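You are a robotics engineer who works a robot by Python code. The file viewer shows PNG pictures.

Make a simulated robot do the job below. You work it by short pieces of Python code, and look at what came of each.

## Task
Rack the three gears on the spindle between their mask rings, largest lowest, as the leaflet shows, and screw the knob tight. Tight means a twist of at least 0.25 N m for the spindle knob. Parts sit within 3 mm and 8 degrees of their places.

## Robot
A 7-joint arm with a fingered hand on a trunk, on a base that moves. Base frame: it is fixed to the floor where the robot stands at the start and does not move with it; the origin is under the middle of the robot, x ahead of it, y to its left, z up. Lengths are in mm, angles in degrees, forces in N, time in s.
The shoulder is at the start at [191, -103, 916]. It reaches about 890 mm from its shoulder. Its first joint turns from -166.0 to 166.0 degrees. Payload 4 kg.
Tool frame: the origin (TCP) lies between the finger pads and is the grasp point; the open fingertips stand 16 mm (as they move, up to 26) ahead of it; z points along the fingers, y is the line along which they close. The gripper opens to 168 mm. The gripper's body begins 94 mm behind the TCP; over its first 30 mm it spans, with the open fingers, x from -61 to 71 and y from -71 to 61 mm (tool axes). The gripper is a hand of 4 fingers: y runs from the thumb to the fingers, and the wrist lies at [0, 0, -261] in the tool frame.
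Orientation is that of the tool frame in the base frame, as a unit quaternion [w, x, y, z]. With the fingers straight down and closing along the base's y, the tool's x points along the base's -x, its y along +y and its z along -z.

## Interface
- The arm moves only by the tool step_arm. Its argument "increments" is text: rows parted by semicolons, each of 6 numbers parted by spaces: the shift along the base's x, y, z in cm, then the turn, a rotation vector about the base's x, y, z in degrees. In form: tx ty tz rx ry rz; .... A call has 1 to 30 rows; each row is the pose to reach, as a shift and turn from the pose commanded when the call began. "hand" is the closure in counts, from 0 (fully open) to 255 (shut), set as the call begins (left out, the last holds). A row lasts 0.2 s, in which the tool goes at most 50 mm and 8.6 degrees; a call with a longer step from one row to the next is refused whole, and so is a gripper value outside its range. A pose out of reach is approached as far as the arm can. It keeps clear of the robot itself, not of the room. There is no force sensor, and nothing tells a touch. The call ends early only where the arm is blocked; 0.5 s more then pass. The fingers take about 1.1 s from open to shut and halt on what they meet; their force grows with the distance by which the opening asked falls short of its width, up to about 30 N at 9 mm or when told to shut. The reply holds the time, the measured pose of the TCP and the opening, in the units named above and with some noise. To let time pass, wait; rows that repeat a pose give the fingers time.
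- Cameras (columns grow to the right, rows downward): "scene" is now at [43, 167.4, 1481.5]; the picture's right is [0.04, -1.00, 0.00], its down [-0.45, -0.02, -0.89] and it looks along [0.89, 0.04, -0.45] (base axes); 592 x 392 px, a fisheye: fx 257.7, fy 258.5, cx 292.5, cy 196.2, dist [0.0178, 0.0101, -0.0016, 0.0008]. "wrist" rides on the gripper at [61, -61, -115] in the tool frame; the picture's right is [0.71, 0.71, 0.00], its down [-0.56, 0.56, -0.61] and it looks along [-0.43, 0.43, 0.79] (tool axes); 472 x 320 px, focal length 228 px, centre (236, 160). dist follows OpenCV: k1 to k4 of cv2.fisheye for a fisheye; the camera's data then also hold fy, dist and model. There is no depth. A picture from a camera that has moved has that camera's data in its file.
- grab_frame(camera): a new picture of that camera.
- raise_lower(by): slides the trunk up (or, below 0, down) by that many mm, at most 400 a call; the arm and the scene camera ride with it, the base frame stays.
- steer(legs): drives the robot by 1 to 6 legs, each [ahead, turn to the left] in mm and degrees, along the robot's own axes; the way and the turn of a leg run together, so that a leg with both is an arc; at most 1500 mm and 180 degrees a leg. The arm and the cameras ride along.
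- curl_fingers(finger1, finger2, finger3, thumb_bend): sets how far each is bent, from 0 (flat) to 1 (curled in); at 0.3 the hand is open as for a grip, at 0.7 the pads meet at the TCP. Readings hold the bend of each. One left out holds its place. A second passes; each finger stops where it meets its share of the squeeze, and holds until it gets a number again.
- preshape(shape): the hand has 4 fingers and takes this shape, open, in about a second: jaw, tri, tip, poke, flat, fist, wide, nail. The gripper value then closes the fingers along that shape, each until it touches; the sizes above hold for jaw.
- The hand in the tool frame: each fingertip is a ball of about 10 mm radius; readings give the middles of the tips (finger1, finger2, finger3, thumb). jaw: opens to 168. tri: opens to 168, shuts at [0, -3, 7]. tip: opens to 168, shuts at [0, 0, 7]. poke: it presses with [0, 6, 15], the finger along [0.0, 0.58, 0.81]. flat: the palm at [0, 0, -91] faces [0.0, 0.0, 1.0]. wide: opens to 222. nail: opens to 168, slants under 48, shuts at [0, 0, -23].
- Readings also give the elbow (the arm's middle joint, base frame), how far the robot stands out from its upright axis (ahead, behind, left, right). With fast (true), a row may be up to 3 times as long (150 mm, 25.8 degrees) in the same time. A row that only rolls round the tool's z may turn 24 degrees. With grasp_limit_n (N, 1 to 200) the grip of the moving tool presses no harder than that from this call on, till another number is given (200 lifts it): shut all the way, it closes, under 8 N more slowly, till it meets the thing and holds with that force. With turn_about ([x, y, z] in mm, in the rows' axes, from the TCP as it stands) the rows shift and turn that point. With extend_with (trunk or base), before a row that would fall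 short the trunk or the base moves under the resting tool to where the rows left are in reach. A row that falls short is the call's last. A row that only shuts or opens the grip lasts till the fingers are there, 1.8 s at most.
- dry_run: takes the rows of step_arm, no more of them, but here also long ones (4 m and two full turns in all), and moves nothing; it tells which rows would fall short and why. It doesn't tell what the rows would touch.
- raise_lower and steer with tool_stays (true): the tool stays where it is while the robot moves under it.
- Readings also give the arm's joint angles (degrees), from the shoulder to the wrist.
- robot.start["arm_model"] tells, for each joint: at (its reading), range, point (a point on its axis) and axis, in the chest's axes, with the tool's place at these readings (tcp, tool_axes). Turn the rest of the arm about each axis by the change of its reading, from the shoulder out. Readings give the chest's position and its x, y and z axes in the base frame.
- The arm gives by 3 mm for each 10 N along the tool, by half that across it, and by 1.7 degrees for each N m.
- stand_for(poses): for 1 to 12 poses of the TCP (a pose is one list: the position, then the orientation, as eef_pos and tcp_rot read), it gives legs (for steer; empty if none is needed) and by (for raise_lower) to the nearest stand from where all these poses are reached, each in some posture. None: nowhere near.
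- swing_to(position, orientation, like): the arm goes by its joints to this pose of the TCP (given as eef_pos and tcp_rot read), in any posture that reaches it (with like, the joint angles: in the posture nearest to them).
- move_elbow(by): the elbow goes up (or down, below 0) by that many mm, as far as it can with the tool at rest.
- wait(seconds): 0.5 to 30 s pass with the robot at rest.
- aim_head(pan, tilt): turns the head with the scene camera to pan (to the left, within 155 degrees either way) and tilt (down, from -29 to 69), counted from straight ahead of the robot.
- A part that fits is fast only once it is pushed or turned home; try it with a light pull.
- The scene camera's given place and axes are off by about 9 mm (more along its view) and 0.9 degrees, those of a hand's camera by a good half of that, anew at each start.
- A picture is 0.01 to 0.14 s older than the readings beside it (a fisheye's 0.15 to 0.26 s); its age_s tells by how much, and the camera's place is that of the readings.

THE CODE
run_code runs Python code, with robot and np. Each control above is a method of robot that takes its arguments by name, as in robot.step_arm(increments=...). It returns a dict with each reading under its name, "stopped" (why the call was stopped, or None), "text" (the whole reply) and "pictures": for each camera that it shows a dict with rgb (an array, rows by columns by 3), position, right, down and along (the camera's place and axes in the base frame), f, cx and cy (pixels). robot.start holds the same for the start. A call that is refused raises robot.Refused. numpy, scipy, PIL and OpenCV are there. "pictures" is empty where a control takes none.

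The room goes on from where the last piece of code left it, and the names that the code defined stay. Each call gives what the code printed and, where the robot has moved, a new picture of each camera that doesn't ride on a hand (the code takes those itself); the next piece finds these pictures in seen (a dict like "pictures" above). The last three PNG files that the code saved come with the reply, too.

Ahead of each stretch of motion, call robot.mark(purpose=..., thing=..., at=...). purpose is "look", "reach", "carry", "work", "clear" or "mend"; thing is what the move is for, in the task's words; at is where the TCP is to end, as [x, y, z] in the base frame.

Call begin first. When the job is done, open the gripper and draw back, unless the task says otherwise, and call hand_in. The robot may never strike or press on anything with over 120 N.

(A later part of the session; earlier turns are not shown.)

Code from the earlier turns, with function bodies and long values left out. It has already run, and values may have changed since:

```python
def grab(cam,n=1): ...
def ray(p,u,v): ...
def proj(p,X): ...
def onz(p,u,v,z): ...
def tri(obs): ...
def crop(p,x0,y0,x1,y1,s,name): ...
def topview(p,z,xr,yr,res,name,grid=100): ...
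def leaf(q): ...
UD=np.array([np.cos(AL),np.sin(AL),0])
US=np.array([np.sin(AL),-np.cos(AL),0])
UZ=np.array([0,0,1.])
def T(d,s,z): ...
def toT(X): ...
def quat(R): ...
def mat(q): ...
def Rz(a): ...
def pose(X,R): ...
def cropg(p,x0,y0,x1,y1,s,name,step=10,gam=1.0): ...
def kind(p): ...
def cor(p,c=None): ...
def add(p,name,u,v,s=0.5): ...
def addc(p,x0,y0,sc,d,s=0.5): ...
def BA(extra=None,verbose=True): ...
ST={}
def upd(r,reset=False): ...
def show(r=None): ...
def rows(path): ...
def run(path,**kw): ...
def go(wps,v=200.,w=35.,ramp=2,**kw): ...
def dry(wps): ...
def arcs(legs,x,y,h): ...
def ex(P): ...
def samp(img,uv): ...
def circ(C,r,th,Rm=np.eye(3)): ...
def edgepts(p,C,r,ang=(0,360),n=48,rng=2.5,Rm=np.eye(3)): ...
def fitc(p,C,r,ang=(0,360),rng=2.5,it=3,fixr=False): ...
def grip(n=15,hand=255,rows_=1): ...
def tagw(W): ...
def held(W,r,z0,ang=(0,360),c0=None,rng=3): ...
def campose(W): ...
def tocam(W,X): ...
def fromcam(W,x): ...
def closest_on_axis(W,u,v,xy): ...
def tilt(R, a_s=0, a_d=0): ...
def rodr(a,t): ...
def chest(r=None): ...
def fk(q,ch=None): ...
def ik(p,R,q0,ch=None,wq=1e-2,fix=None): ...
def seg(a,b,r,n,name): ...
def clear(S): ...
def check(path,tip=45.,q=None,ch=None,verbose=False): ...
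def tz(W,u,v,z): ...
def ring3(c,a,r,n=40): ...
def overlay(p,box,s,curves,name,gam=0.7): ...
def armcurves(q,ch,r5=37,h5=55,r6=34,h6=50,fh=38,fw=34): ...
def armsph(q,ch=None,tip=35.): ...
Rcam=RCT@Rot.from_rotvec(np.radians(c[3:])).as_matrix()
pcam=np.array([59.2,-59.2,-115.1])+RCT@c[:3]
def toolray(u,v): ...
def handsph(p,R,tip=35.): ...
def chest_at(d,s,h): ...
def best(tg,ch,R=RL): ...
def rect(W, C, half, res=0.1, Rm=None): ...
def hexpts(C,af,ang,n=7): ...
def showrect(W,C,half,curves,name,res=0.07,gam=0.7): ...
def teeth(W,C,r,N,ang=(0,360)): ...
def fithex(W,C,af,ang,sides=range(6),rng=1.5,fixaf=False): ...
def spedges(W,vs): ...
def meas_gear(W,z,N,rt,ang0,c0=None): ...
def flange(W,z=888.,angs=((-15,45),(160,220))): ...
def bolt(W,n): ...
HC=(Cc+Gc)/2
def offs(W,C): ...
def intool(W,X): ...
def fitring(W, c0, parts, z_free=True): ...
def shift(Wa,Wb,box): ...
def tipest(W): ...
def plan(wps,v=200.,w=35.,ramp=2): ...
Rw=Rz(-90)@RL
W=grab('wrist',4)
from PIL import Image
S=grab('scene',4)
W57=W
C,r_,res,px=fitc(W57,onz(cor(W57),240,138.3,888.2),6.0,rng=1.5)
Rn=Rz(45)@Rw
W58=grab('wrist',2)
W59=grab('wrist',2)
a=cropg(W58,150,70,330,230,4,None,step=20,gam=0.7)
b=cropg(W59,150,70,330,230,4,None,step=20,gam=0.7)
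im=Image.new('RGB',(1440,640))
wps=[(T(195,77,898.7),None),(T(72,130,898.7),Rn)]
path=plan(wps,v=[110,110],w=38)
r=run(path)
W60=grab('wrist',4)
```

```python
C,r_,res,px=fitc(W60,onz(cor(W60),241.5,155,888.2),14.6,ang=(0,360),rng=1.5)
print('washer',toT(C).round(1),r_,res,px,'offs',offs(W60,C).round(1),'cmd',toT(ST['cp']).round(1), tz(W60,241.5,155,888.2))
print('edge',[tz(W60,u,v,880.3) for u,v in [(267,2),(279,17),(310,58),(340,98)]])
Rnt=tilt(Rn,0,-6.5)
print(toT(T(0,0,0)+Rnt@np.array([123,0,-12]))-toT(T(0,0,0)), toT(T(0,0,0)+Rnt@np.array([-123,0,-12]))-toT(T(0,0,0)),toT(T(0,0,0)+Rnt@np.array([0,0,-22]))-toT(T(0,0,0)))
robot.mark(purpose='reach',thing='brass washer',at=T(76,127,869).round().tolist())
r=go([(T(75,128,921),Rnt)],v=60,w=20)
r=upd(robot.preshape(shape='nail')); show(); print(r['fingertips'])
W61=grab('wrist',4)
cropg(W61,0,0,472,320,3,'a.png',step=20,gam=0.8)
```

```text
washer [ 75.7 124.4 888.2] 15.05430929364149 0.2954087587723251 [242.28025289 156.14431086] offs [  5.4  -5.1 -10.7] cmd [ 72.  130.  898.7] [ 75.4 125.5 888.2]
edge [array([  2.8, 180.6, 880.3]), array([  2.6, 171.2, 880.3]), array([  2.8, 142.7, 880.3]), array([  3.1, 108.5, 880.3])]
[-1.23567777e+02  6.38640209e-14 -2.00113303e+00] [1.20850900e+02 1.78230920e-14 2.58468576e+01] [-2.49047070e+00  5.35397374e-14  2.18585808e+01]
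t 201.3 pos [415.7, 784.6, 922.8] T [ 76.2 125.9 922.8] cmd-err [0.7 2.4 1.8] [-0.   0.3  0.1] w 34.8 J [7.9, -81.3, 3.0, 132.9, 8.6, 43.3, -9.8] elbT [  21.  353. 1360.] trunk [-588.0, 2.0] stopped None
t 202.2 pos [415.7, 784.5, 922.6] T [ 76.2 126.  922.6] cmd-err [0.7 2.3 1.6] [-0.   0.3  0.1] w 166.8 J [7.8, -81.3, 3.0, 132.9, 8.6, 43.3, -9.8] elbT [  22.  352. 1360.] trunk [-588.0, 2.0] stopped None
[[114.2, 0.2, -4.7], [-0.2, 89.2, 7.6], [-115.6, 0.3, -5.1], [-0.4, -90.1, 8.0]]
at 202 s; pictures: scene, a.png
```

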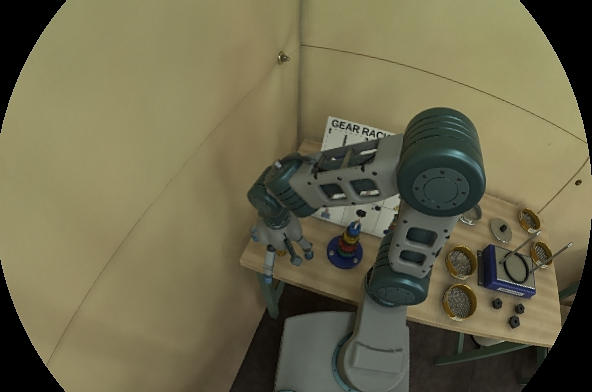

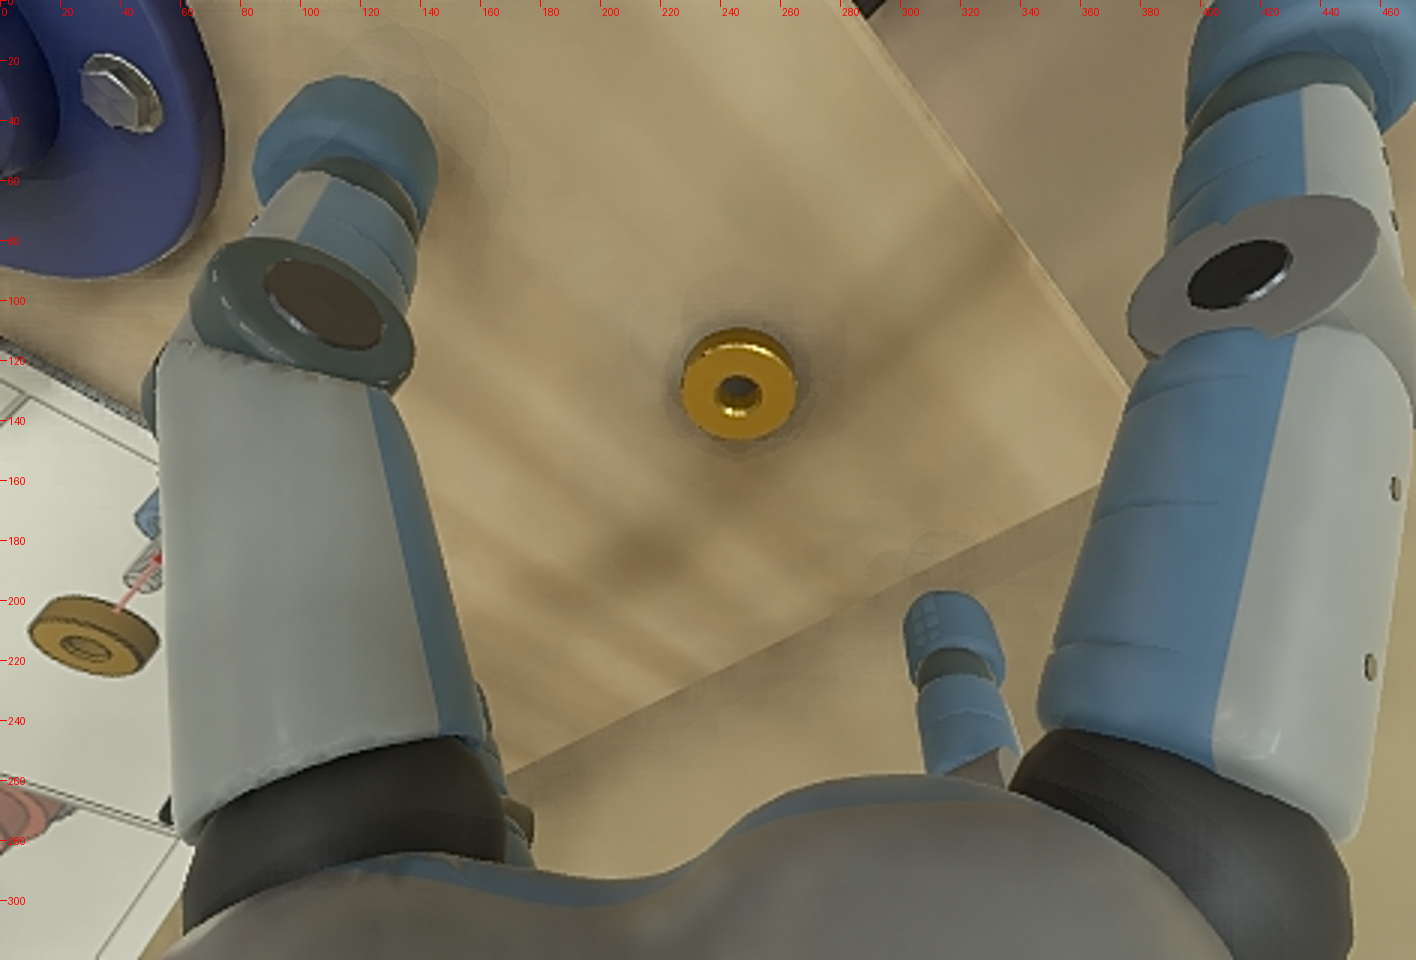

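```python
C,r_,res,px=fitc(W61,onz(cor(W61),246,131,888.2),14.8,ang=(0,360),rng=1.5)
print('washer',toT(C).round(1),r_,res,px, tz(W61,246,131,888.2))
r=go([(T(77.5,126.3,906),None)],v=15,hand=191); print(r['fingertips'])
W62=grab('wrist',4)
cropg(W62,0,0,472,320,3,'a.png',step=20,gam=0.8)
```

```text
washer [ 74.6 124.4 888.2] 14.936112026347903 0.10938706294543277 [246.14921907 131.39847339] [ 74.4 124.7 888.2]
t 206.2 pos [418.2, 787.7, 905.4] T [ 79.4 123.4 905.4] cmd-err [ 1.2  3.2 -0.6] [-0.   0.3  0.1] w 42.2 J [7.7, -80.5, 6.1, 133.3, 8.1, 39.7, -9.8] elbT [  25.  337. 1359.] trunk [-588.0, 2.0] stopped None
[[124.4, -0.5, -13.4], [-0.6, 31.8, -23.4], [-124.2, -1.1, -12.5], [0.8, -31.0, -23.1]]
at 206 s; pictures: scene, a.png
```

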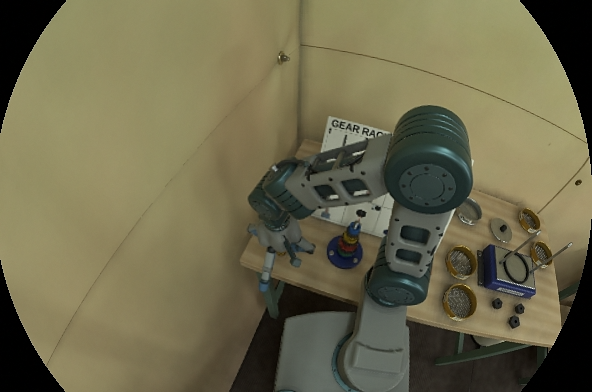

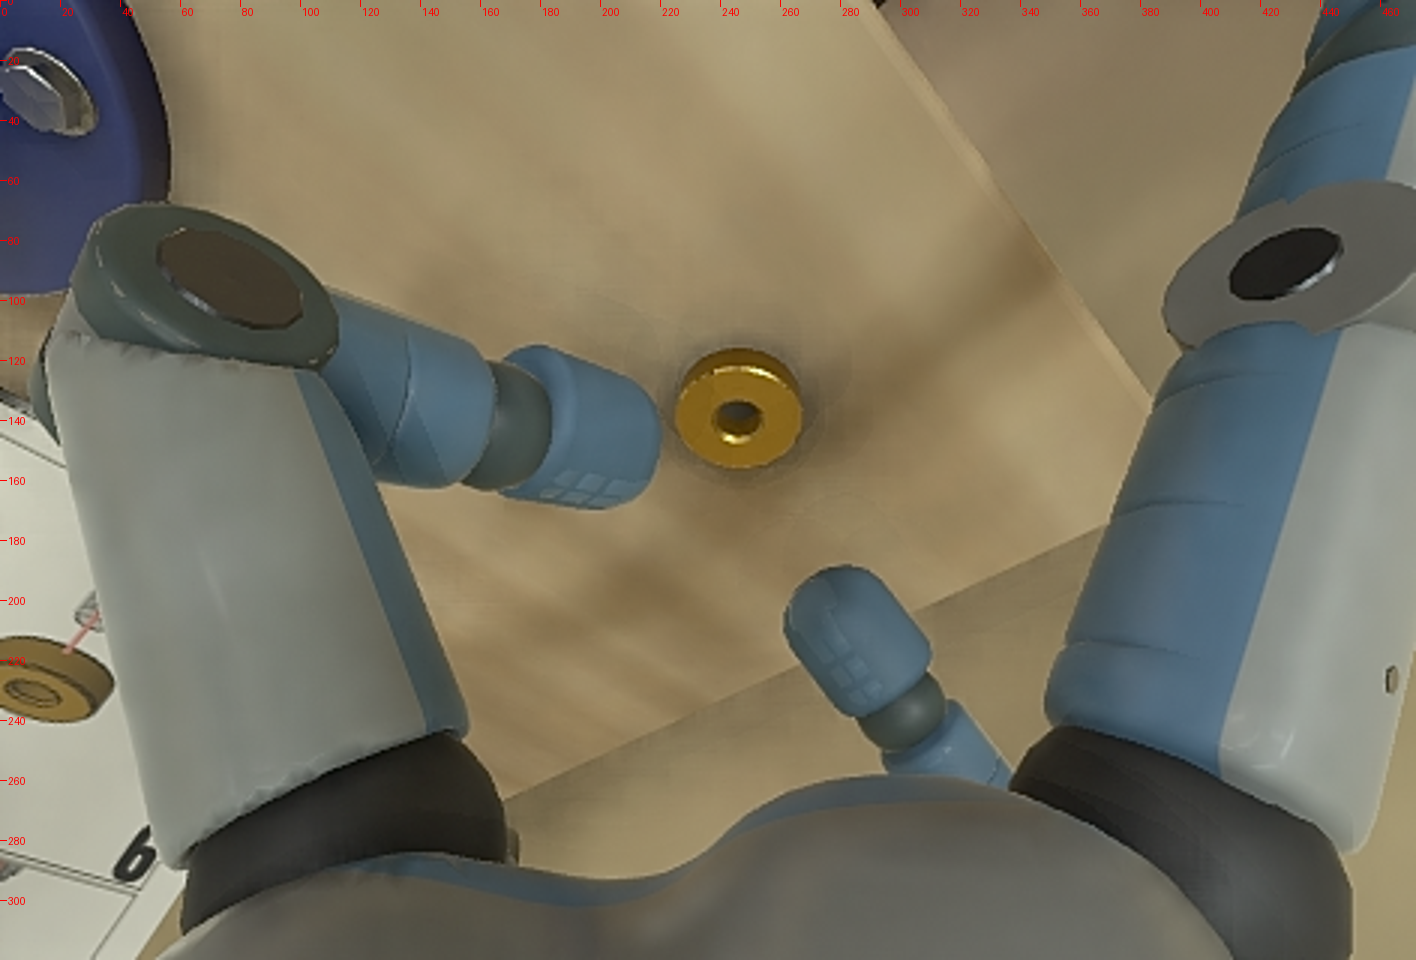

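```python
C,r_,res,px=fitc(W62,onz(cor(W62),246,139,888.2),14.8,ang=(0,360),rng=1.5)
wt=intool(W62,C); print('washer',toT(C).round(1),r_,res,px,'intool',wt.round(1))
print('HC in tool',(pcam+Rcam@HC).round(1))
pin=np.array([0.1,0.4,-23.2])
sh=ST['cR']@(wt-pin); print('shift',(toT(T(0,0,0)+sh)-toT(T(0,0,0))).round(1))
pc,Rc=campose(W62)
for t in r['fingertips']:
    Xc=Rcam.T@(np.array(t)-pcam); print(t,proj(cor(W62),pc+Rc@Xc).round(1), 228*10/Xc[2])
```

```text
washer [ 74.9 126.6 888.2] 15.078326901140375 0.0912048707206976 [246.02329779 140.05359985] intool [ 3.5  0.4 17.2]
HC in tool [-0.4  0.8  1.1]
shift [  1.2   0.  -40.6]
[124.4, -0.5, -13.4] [[479.1 -11.1]] 26.607567853896004
[-0.6, 31.8, -23.4] [[277.6 207.4]] 15.610481001032232
[-124.2, -1.1, -12.5] [[138.  248.1]] 11.72297784997393
[0.8, -31.0, -23.1] [[203.1 149.3]] 19.18633427836295
at 206 s; pictures: none, as the robot has not moved
```

```python
r=go([(T(78.3,126.7,872),None)],v=50); print(r['fingertips'])
W63=grab('wrist',4)
def wmeas(W,z,guess=None):
    pc,Rc=campose(W)
    C,r_,res,px=fitc(W,guess if guess is not None else T(74.9,126,z),14.9,ang=(0,360),rng=3)
    wt=intool(W,C); sh=ST['cR']@(wt-pin)
    print('washer',toT(C).round(1),round(r_,2),round(res,2),px.round(1),'intool',wt.round(1),'shift',(toT(T(0,0,0)+sh)-toT(T(0,0,0))).round(1)); return C
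wmeas(W63,888.2)
cropg(W63,130,80,370,260,6,'a.png',step=20,gam=0.8)
```

```text
t 207.7 pos [417.7, 785.9, 872.7] T [ 78.5 125.1 872.7] cmd-err [-0.2  1.6  0.7] [-0.   0.3  0.1] w 42.2 J [7.5, -79.8, 11.8, 134.9, 7.4, 32.5, -8.9] elbT [  26.  310. 1350.] trunk [-588.0, 2.0] stopped None
[[124.4, -0.5, -13.4], [-0.6, 31.8, -23.4], [-124.2, -1.1, -12.5], [0.8, -31.0, -23.1]]
washer [ 73.8 124.4 888.2] 15.06 0.11 [245.1 174.1] intool [  0.5   1.1 -16.6] shift [ 0.4 -0.7 -6.6]
at 208 s; pictures: scene, a.png
```

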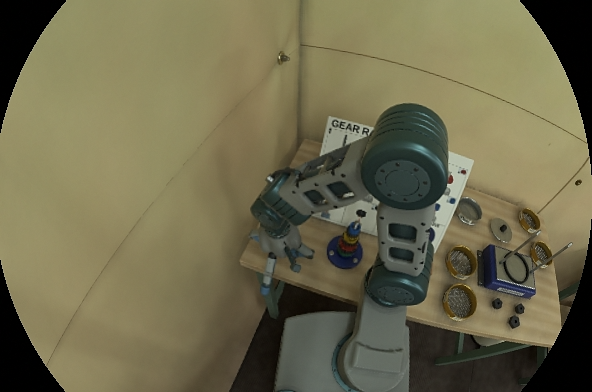

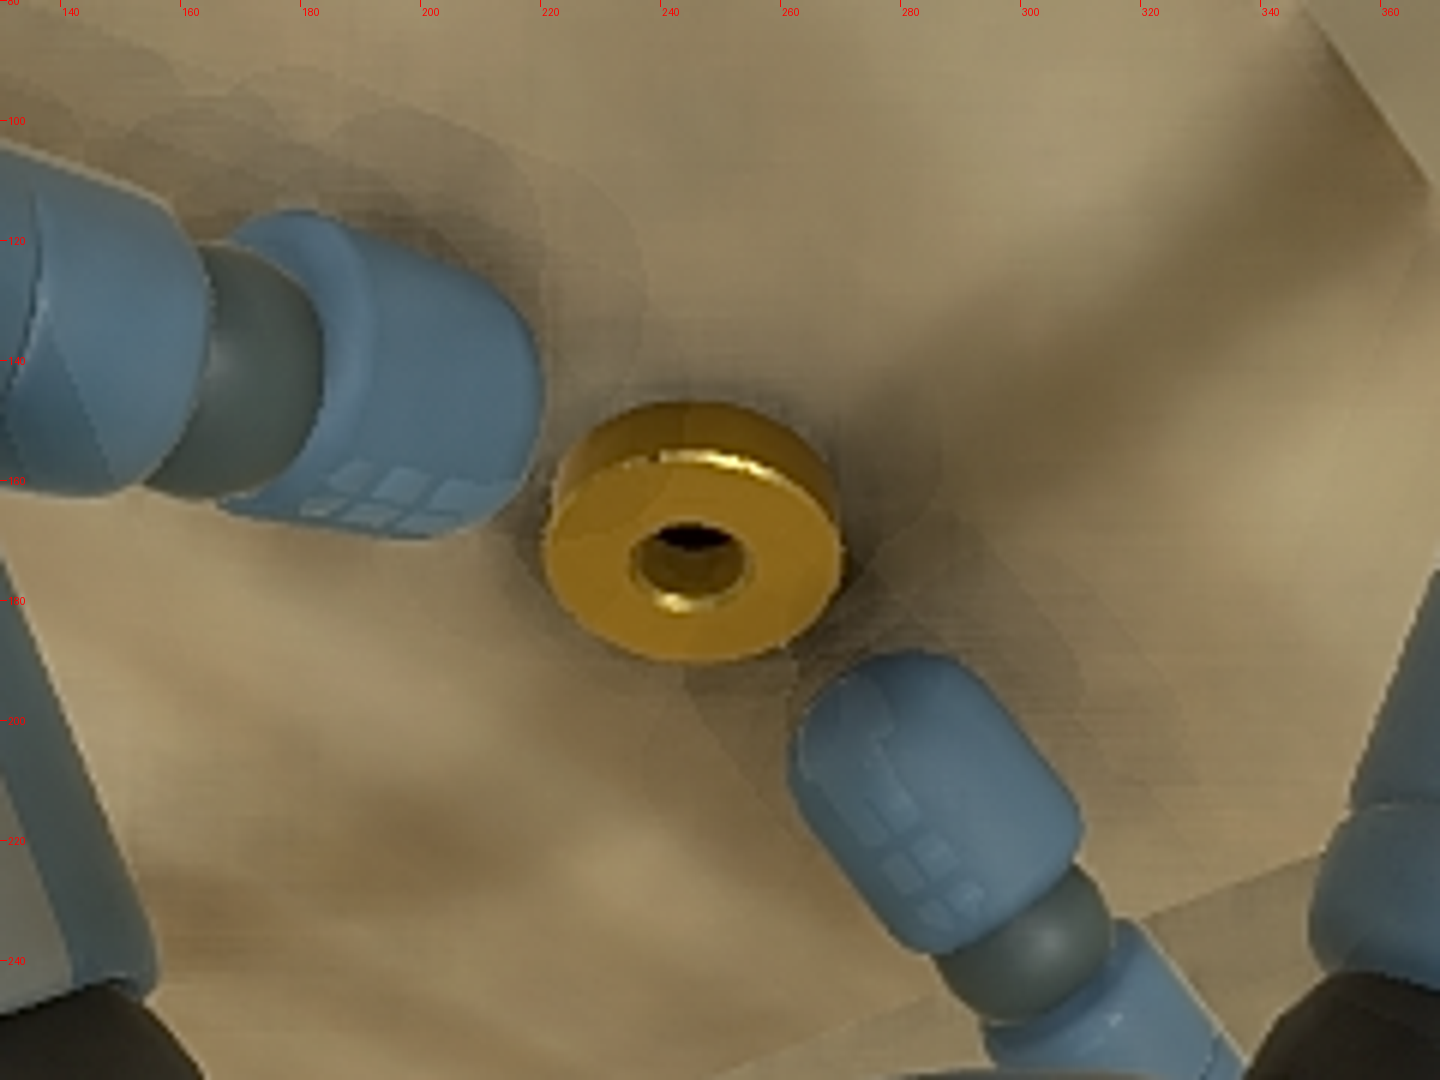

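```python
r=go([(T(78.5,126.5,866.8),None)],v=20); print(r['fingertips'])
W64=grab('wrist',4)
wmeas(W64,888.2)
cropg(W64,130,80,370,260,6,'a.png',step=20,gam=0.8)
```

```text
t 208.6 pos [419.5, 785.8, 867.9] T [ 80.2 125.6 867.9] cmd-err [1.5 1.3 1.1] [0.1 0.3 0.1] w 42.1 J [7.5, -79.7, 12.6, 135.1, 7.3, 31.5, -8.9] elbT [  27.  308. 1349.] trunk [-588.0, 2.0] stopped None
[[124.4, -0.5, -13.4], [-0.6, 31.8, -23.4], [-124.2, -1.1, -12.5], [0.8, -31.0, -23.1]]
washer [ 75.1 123.3 888.2] 15.24 0.08 [246.1 179.7] intool [ -0.4   2.6 -19.8] shift [ 0.9 -2.2 -3.4]
at 209 s; pictures: scene, a.png
```

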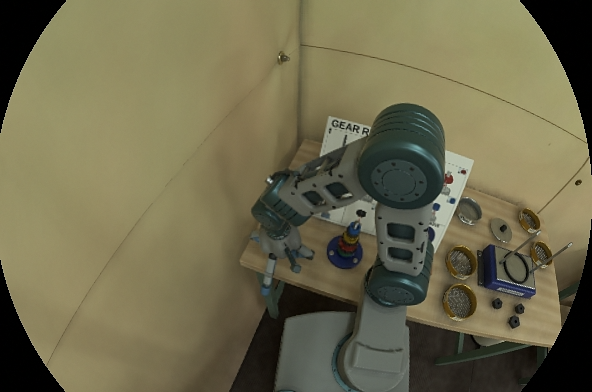

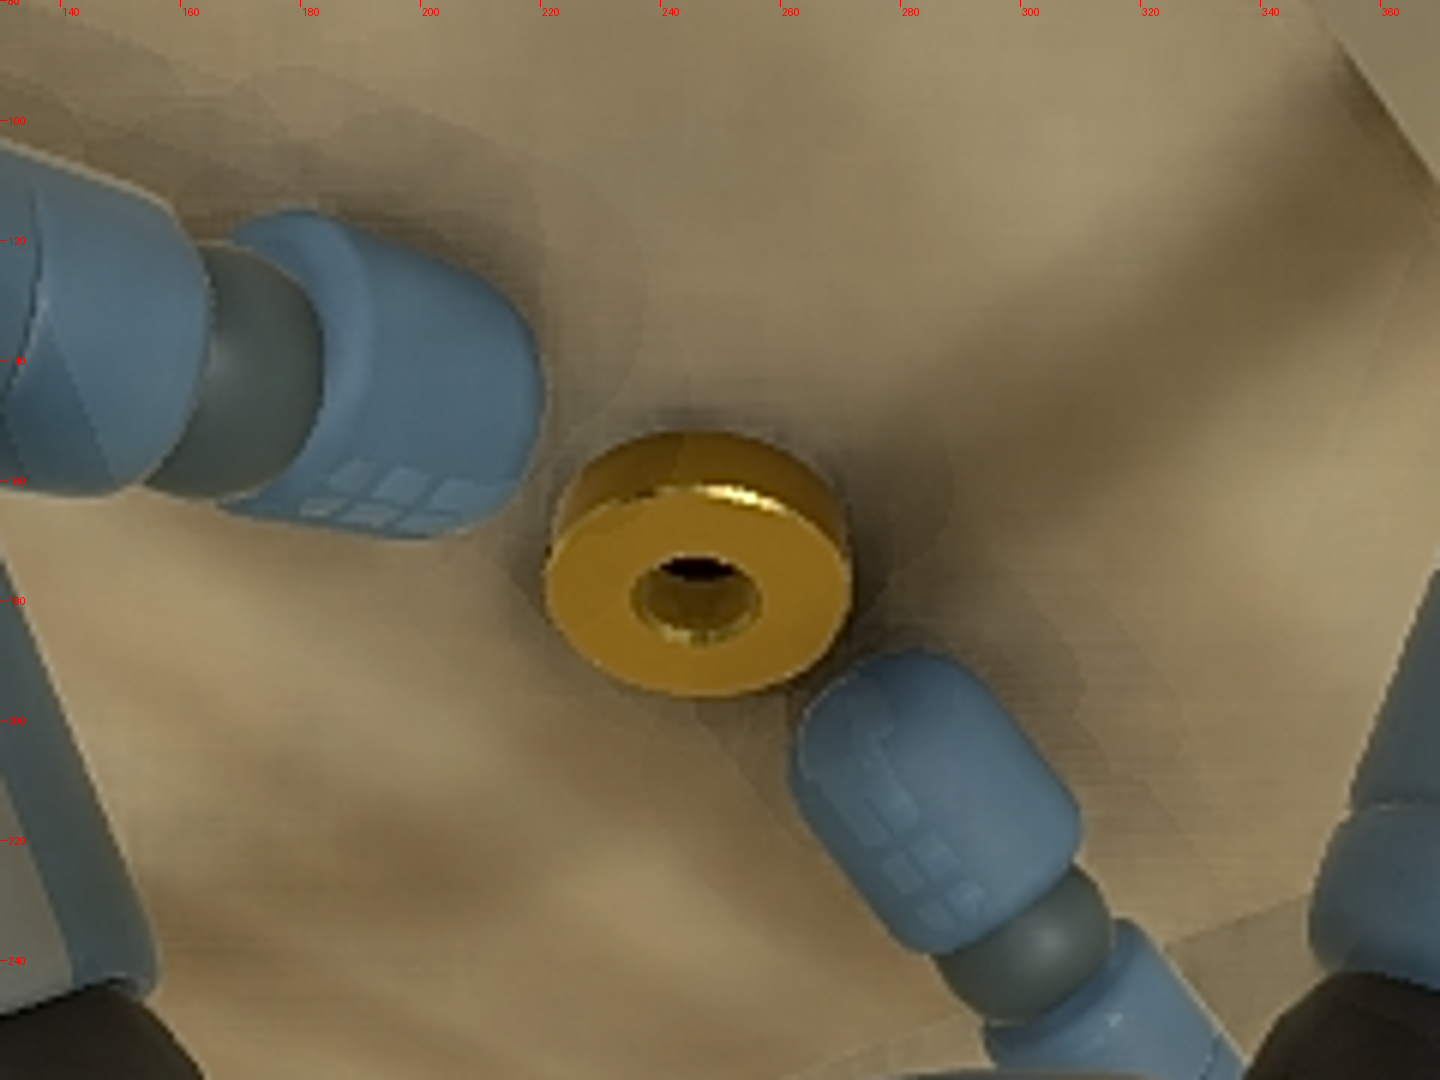

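```python
print(shift(W63,W64,(170,110,222,172)),shift(W63,W64,(258,195,315,245)))
r=go([(T(78.7,125.7,864.8),None)],v=10); print(r['fingertips'])
W65=grab('wrist',4)
wmeas(W65,888.2)
print(shift(W64,W65,(170,110,220,172)),shift(W64,W65,(258,200,315,245)))
cropg(W65,130,80,370,260,6,'a.png',step=20,gam=0.8)
```

```text
(array([-0.07,  0.15], dtype=float32), 0.932) (array([0.05, 0.32], dtype=float32), 0.945)
t 209.5 pos [419.6, 785.6, 867.5] T [ 80.3 125.8 867.5] cmd-err [1.5 0.3 2.7] [-0.2  0.2  0.2] w 42.8 J [7.3, -79.4, 12.9, 134.8, 7.3, 31.8, -9.0] elbT [  26.  308. 1347.] trunk [-588.0, 2.0] stopped None
[[124.4, -0.5, -13.4], [-0.4, 31.8, -24.2], [-124.2, -1.1, -12.5], [0.0, -29.5, -23.6]]
washer [ 75.8 123.9 888.2] 15.21 0.11 [246.1 180.3] intool [ -0.3   2.5 -20.5] shift [ 0.7 -2.1 -2.6]
(array([0.27, 0.3 ], dtype=float32), 0.932) (array([0.15, 1.01], dtype=float32), 0.984)
at 210 s; pictures: scene, a.png
```

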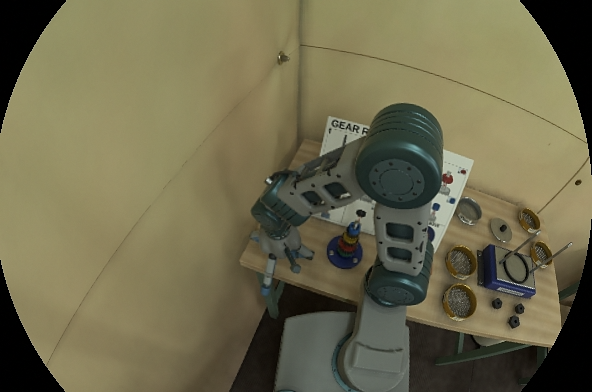

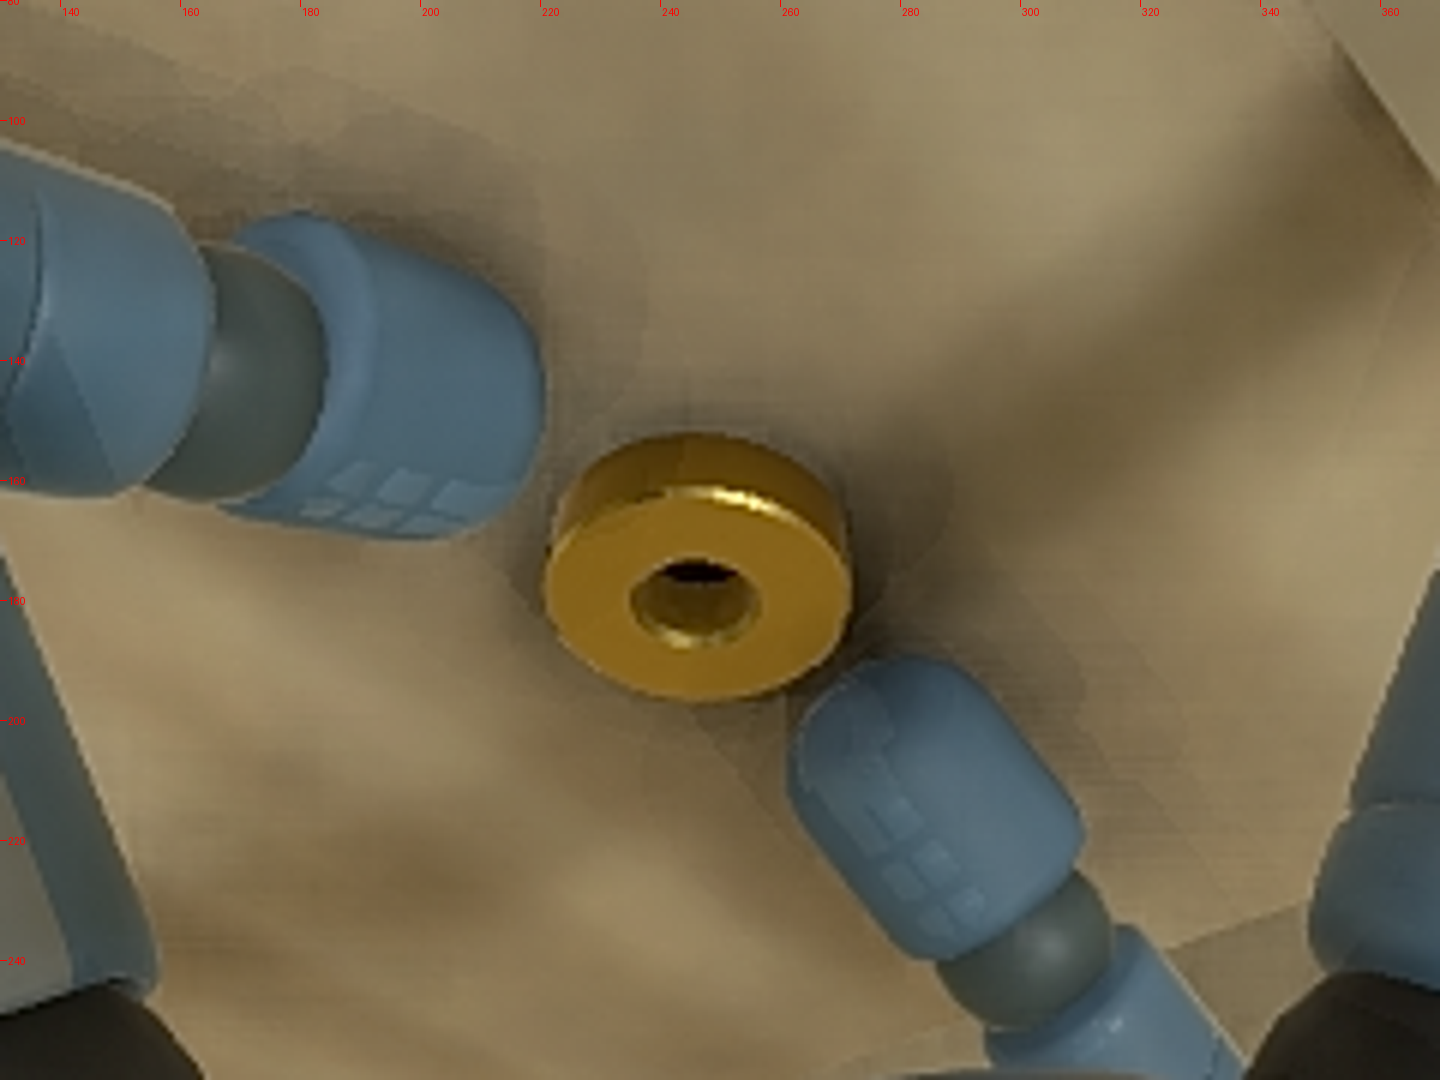

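```python
r=grip(5)
W66=grab('wrist',4)
wmeas(W66,888.2)
cropg(W66,130,80,370,260,6,'a.png',step=20,gam=0.8)
```

```text
t 210.5 pos [418.9, 786.3, 866.6] T [ 79.8 125.  866.6] cmd-err [0.8 1.  1.8] [0.2 0.4 0.1] w 27.4 J [7.4, -79.5, 13.0, 134.9, 7.2, 31.2, -9.0] elbT [  26.  308. 1347.] trunk [-588.0, 2.0] stopped None
[[124.4, -0.5, -13.4], [0.5, 23.1, -23.6], [-124.2, -1.1, -12.5], [0.6, -22.9, -24.0]] [0.04, 0.71, 0.04, 0.47]
washer [ 75.5 124.  888.2] 15.16 0.22 [245.1 179.5] intool [  0.2   1.1 -21.2] shift [ 0.1 -0.7 -2. ]
at 210 s; pictures: scene, a.png
```

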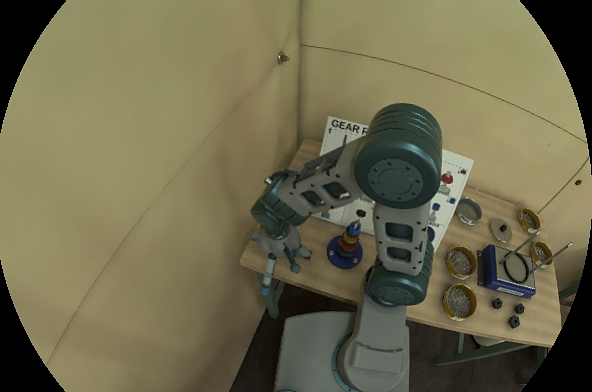

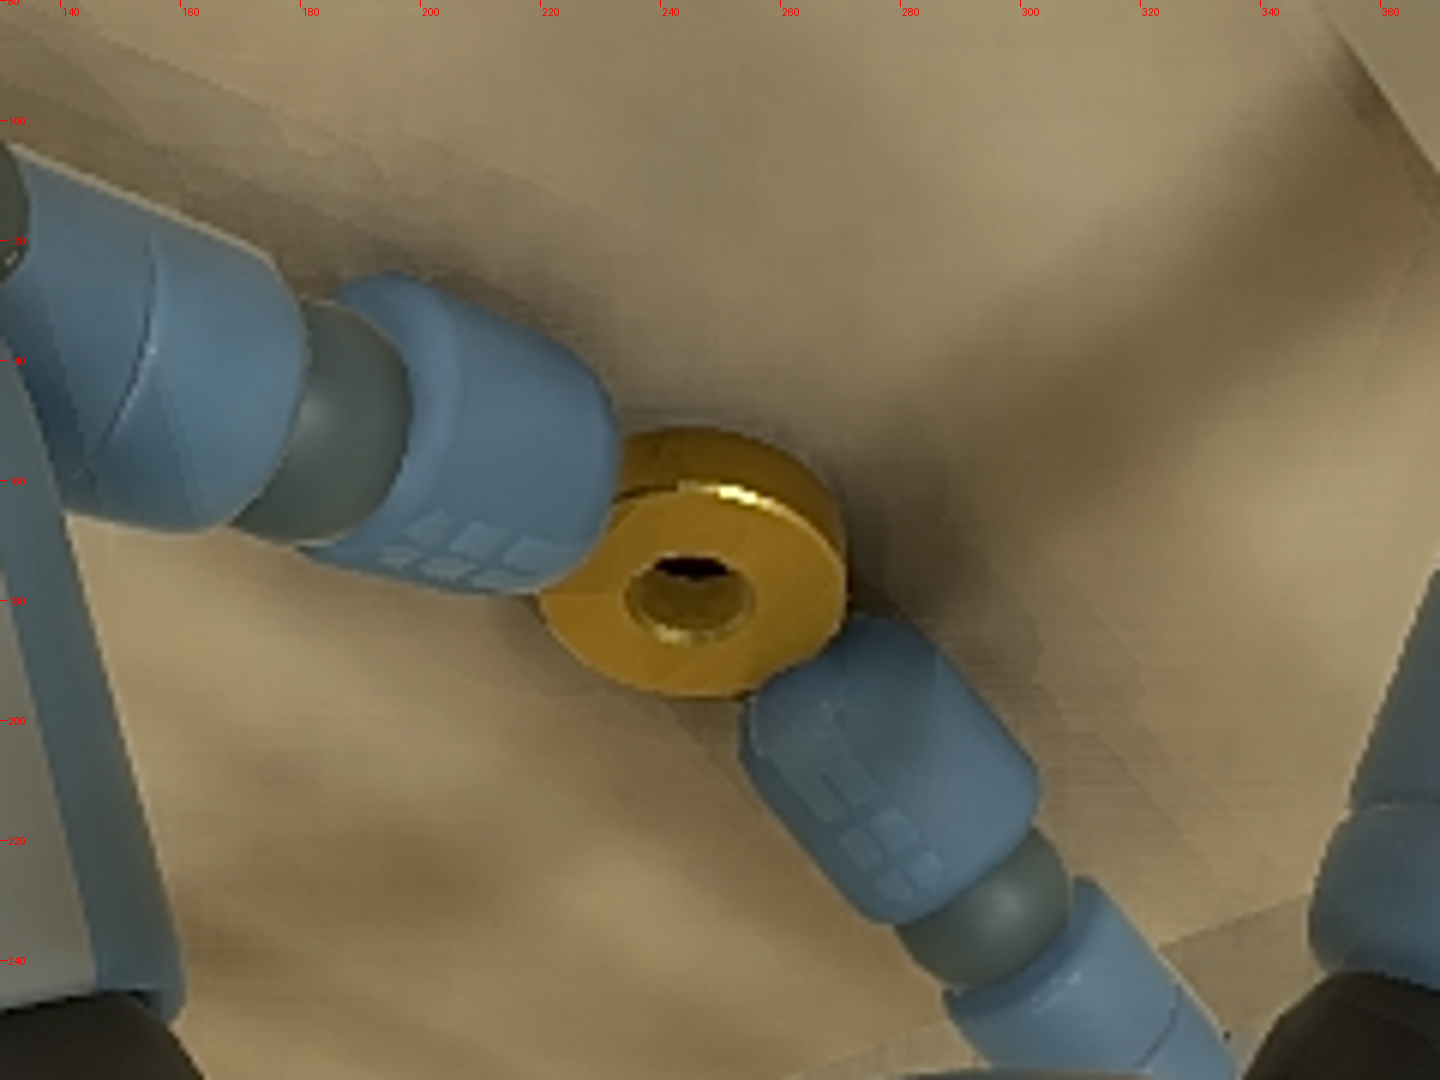

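```python
robot.mark(purpose='carry',thing='brass washer',at=[511,633,1005])
p0=ST['cp'].copy()
r=run([(p0+[0,0,4],ST['cR']),(p0+[0,0,10],ST['cR'])]); print(r['fingertips'])
W67=grab('wrist',4)
print(shift(W66,W67,(232,160,268,190)))
cropg(W67,130,80,370,260,6,'a.png',step=20,gam=0.8)
```

```text
t 211.4 pos [420.0, 785.9, 875.7] T [ 80.7 125.6 875.7] cmd-err [1.9 0.6 0.9] [0.1 0.  0.1] w 23.9 J [7.4, -79.7, 11.3, 134.9, 7.6, 32.9, -9.2] elbT [  25.  314. 1352.] trunk [-588.0, 2.0] stopped None
[[104.4, 1.2, 1.4], [0.1, 20.3, -25.7], [-108.6, -0.9, -0.8], [0.1, -20.4, -25.7]]
None
at 214 s; pictures: scene, a.png
```

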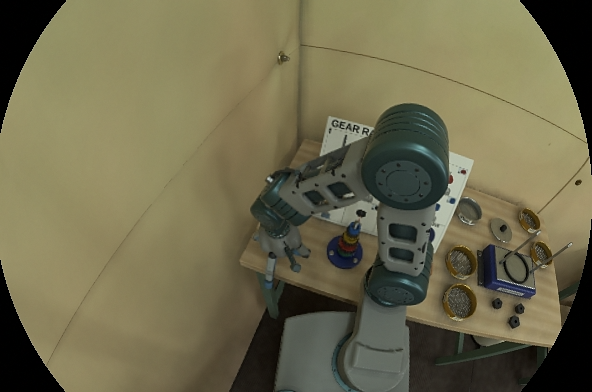

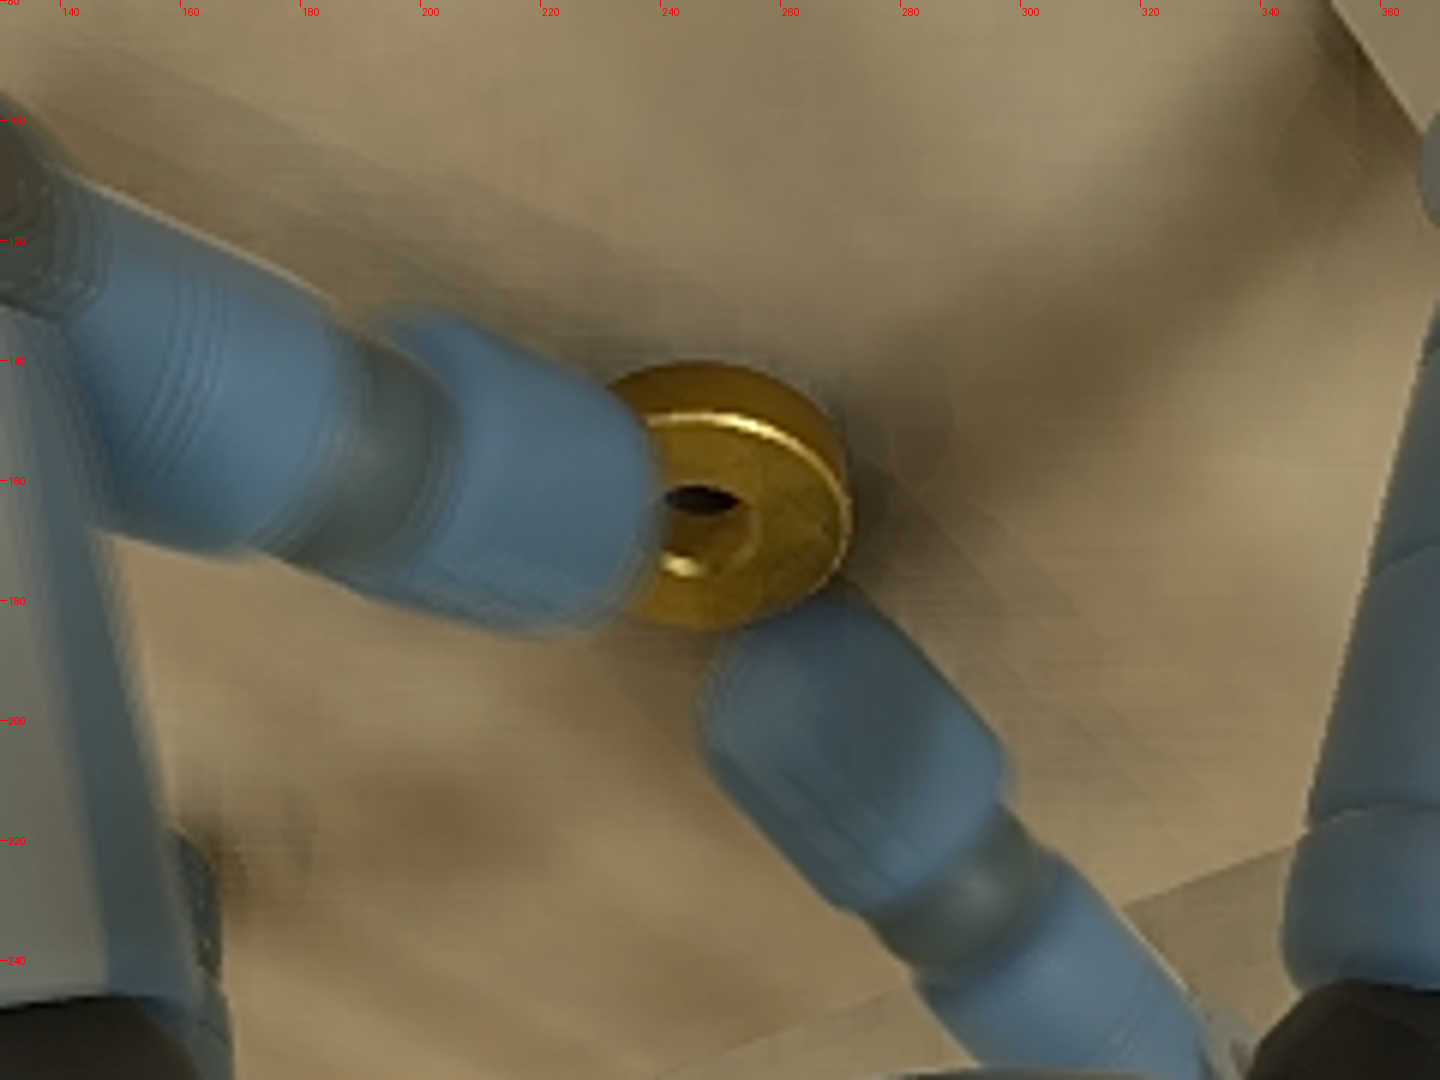

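```python
r=robot.grab_frame(camera='wrist'); print(r['text'])
W68=grab('wrist',3)
cropg(W68,0,0,472,320,3,'a.png',step=20,gam=0.8)
S=grab('scene',4); cropg(S,230,190,370,310,8,'c.png',step=20,gam=0.8)
```

```text
taken
at 217 s; pictures: a.png, c.png
```

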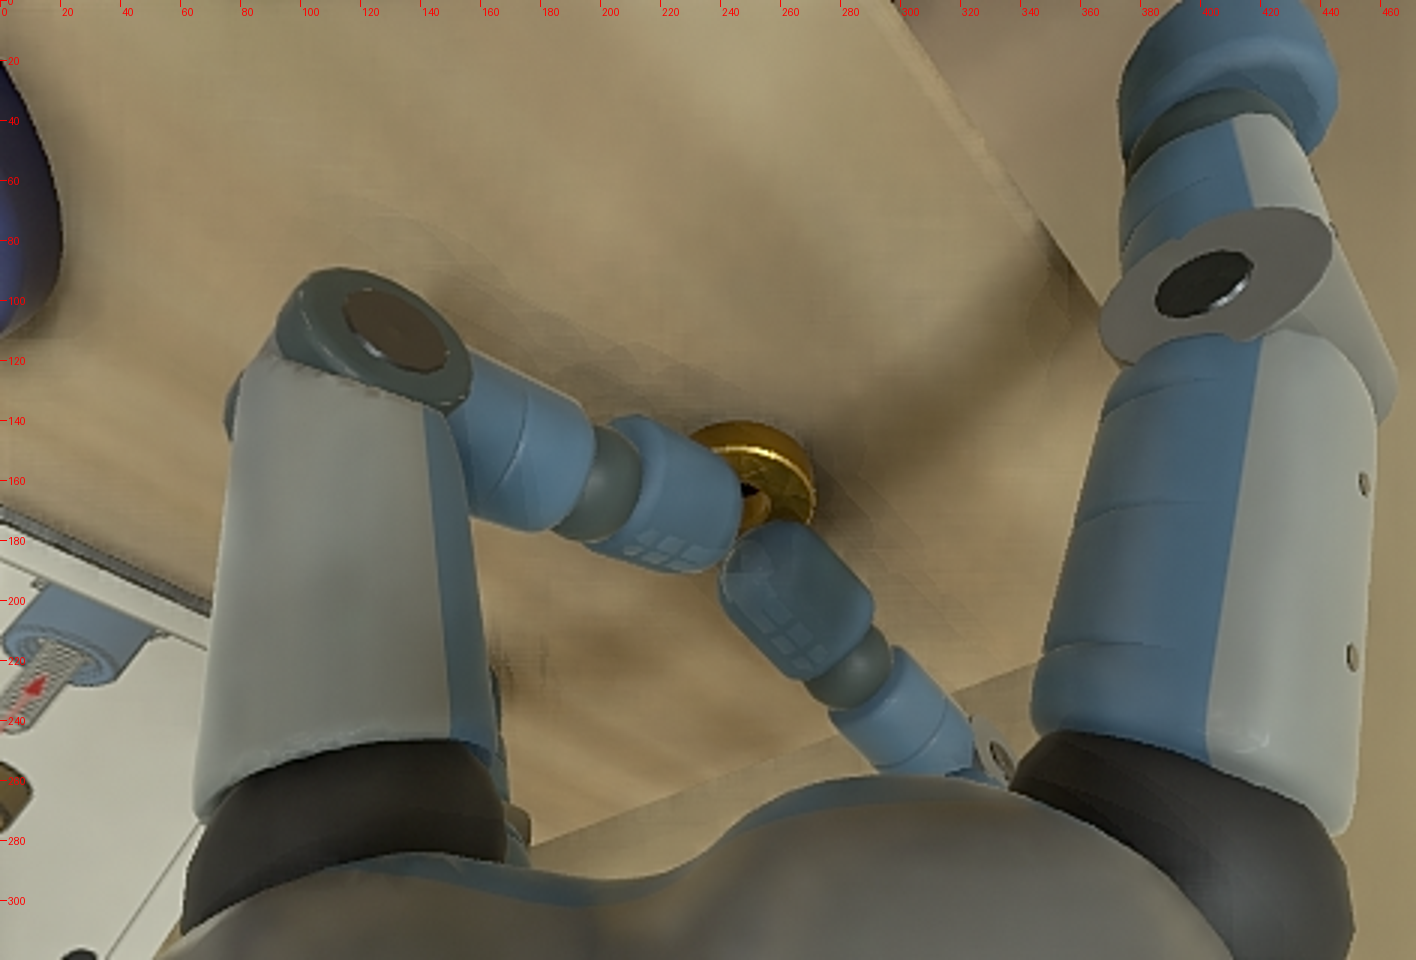

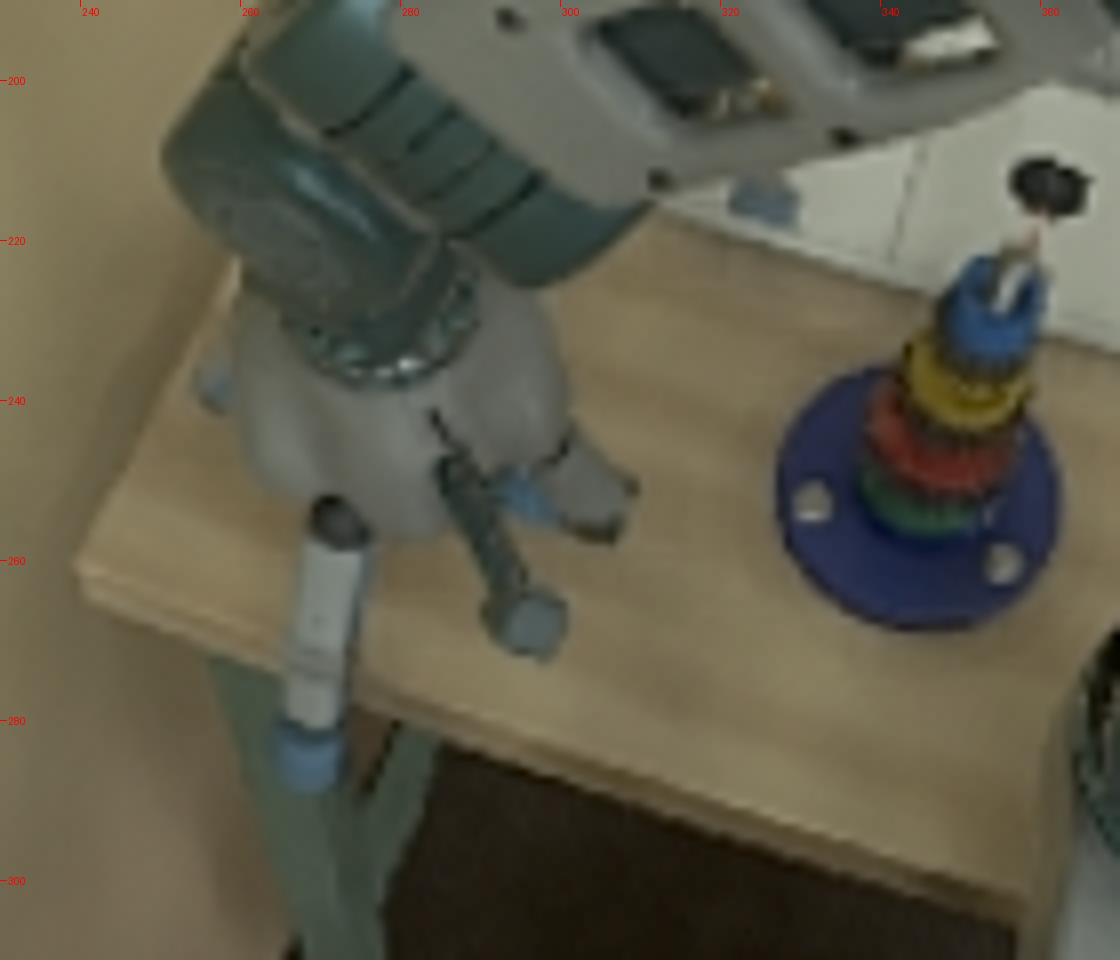

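```python
robot.mark(purpose='mend',thing='brass washer',at=T(13,175,898.7).round().tolist())
r=go([(T(75,126,922),Rn)],v=90,w=20); print(r['fingertips'])
r=upd(robot.preshape(shape='jaw')); show(); print(r['fingertips'])
W69=grab('wrist',4)
C,r_,res,px=fitc(W69,T(75,124,888.2),14.9,ang=(0,360),rng=4)
print('washer',toT(C).round(1),r_,res,px,'offs',offs(W69,C).round(1),'cmd',toT(ST['cp']).round(1))
cropg(W69,0,0,472,320,3,'a.png',step=20,gam=0.8)
```

```text
t 218.2 pos [414.6, 783.9, 921.5] T [ 75.  126.3 921.5] cmd-err [ 0.1 -0.3 -0.5] [0.1 0.  0.4] w 0.0 J [9.7, -75.3, 4.8, 130.1, 0.0, 45.1, -11.9] elbT [  30.  349. 1360.] trunk [-588.0, 2.0] stopped None
[[116.3, -0.1, -6.0], [0.2, 7.4, -23.0], [-116.1, 0.0, -6.0], [0.3, -7.1, -22.6]]
t 219.1 pos [414.7, 783.8, 921.3] T [ 75.1 126.4 921.3] cmd-err [ 0.2 -0.4 -0.7] [0.1 0.  0.4] w 166.5 J [9.7, -75.3, 4.8, 130.1, 0.0, 45.1, -11.8] elbT [  30.  349. 1360.] trunk [-588.0, 2.0] stopped None
[[94.1, -0.2, 6.5], [0.2, 87.0, 8.7], [-94.5, 0.2, 7.0], [-0.2, -89.5, 7.3]]
washer [ 73.6 125.9 888.2] 15.060213177379886 0.19846883049704012 [241.78466734 131.23405944] offs [  0.2   0.2 -33.6] cmd [ 75. 126. 922.]
at 219 s; pictures: scene, a.png
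```

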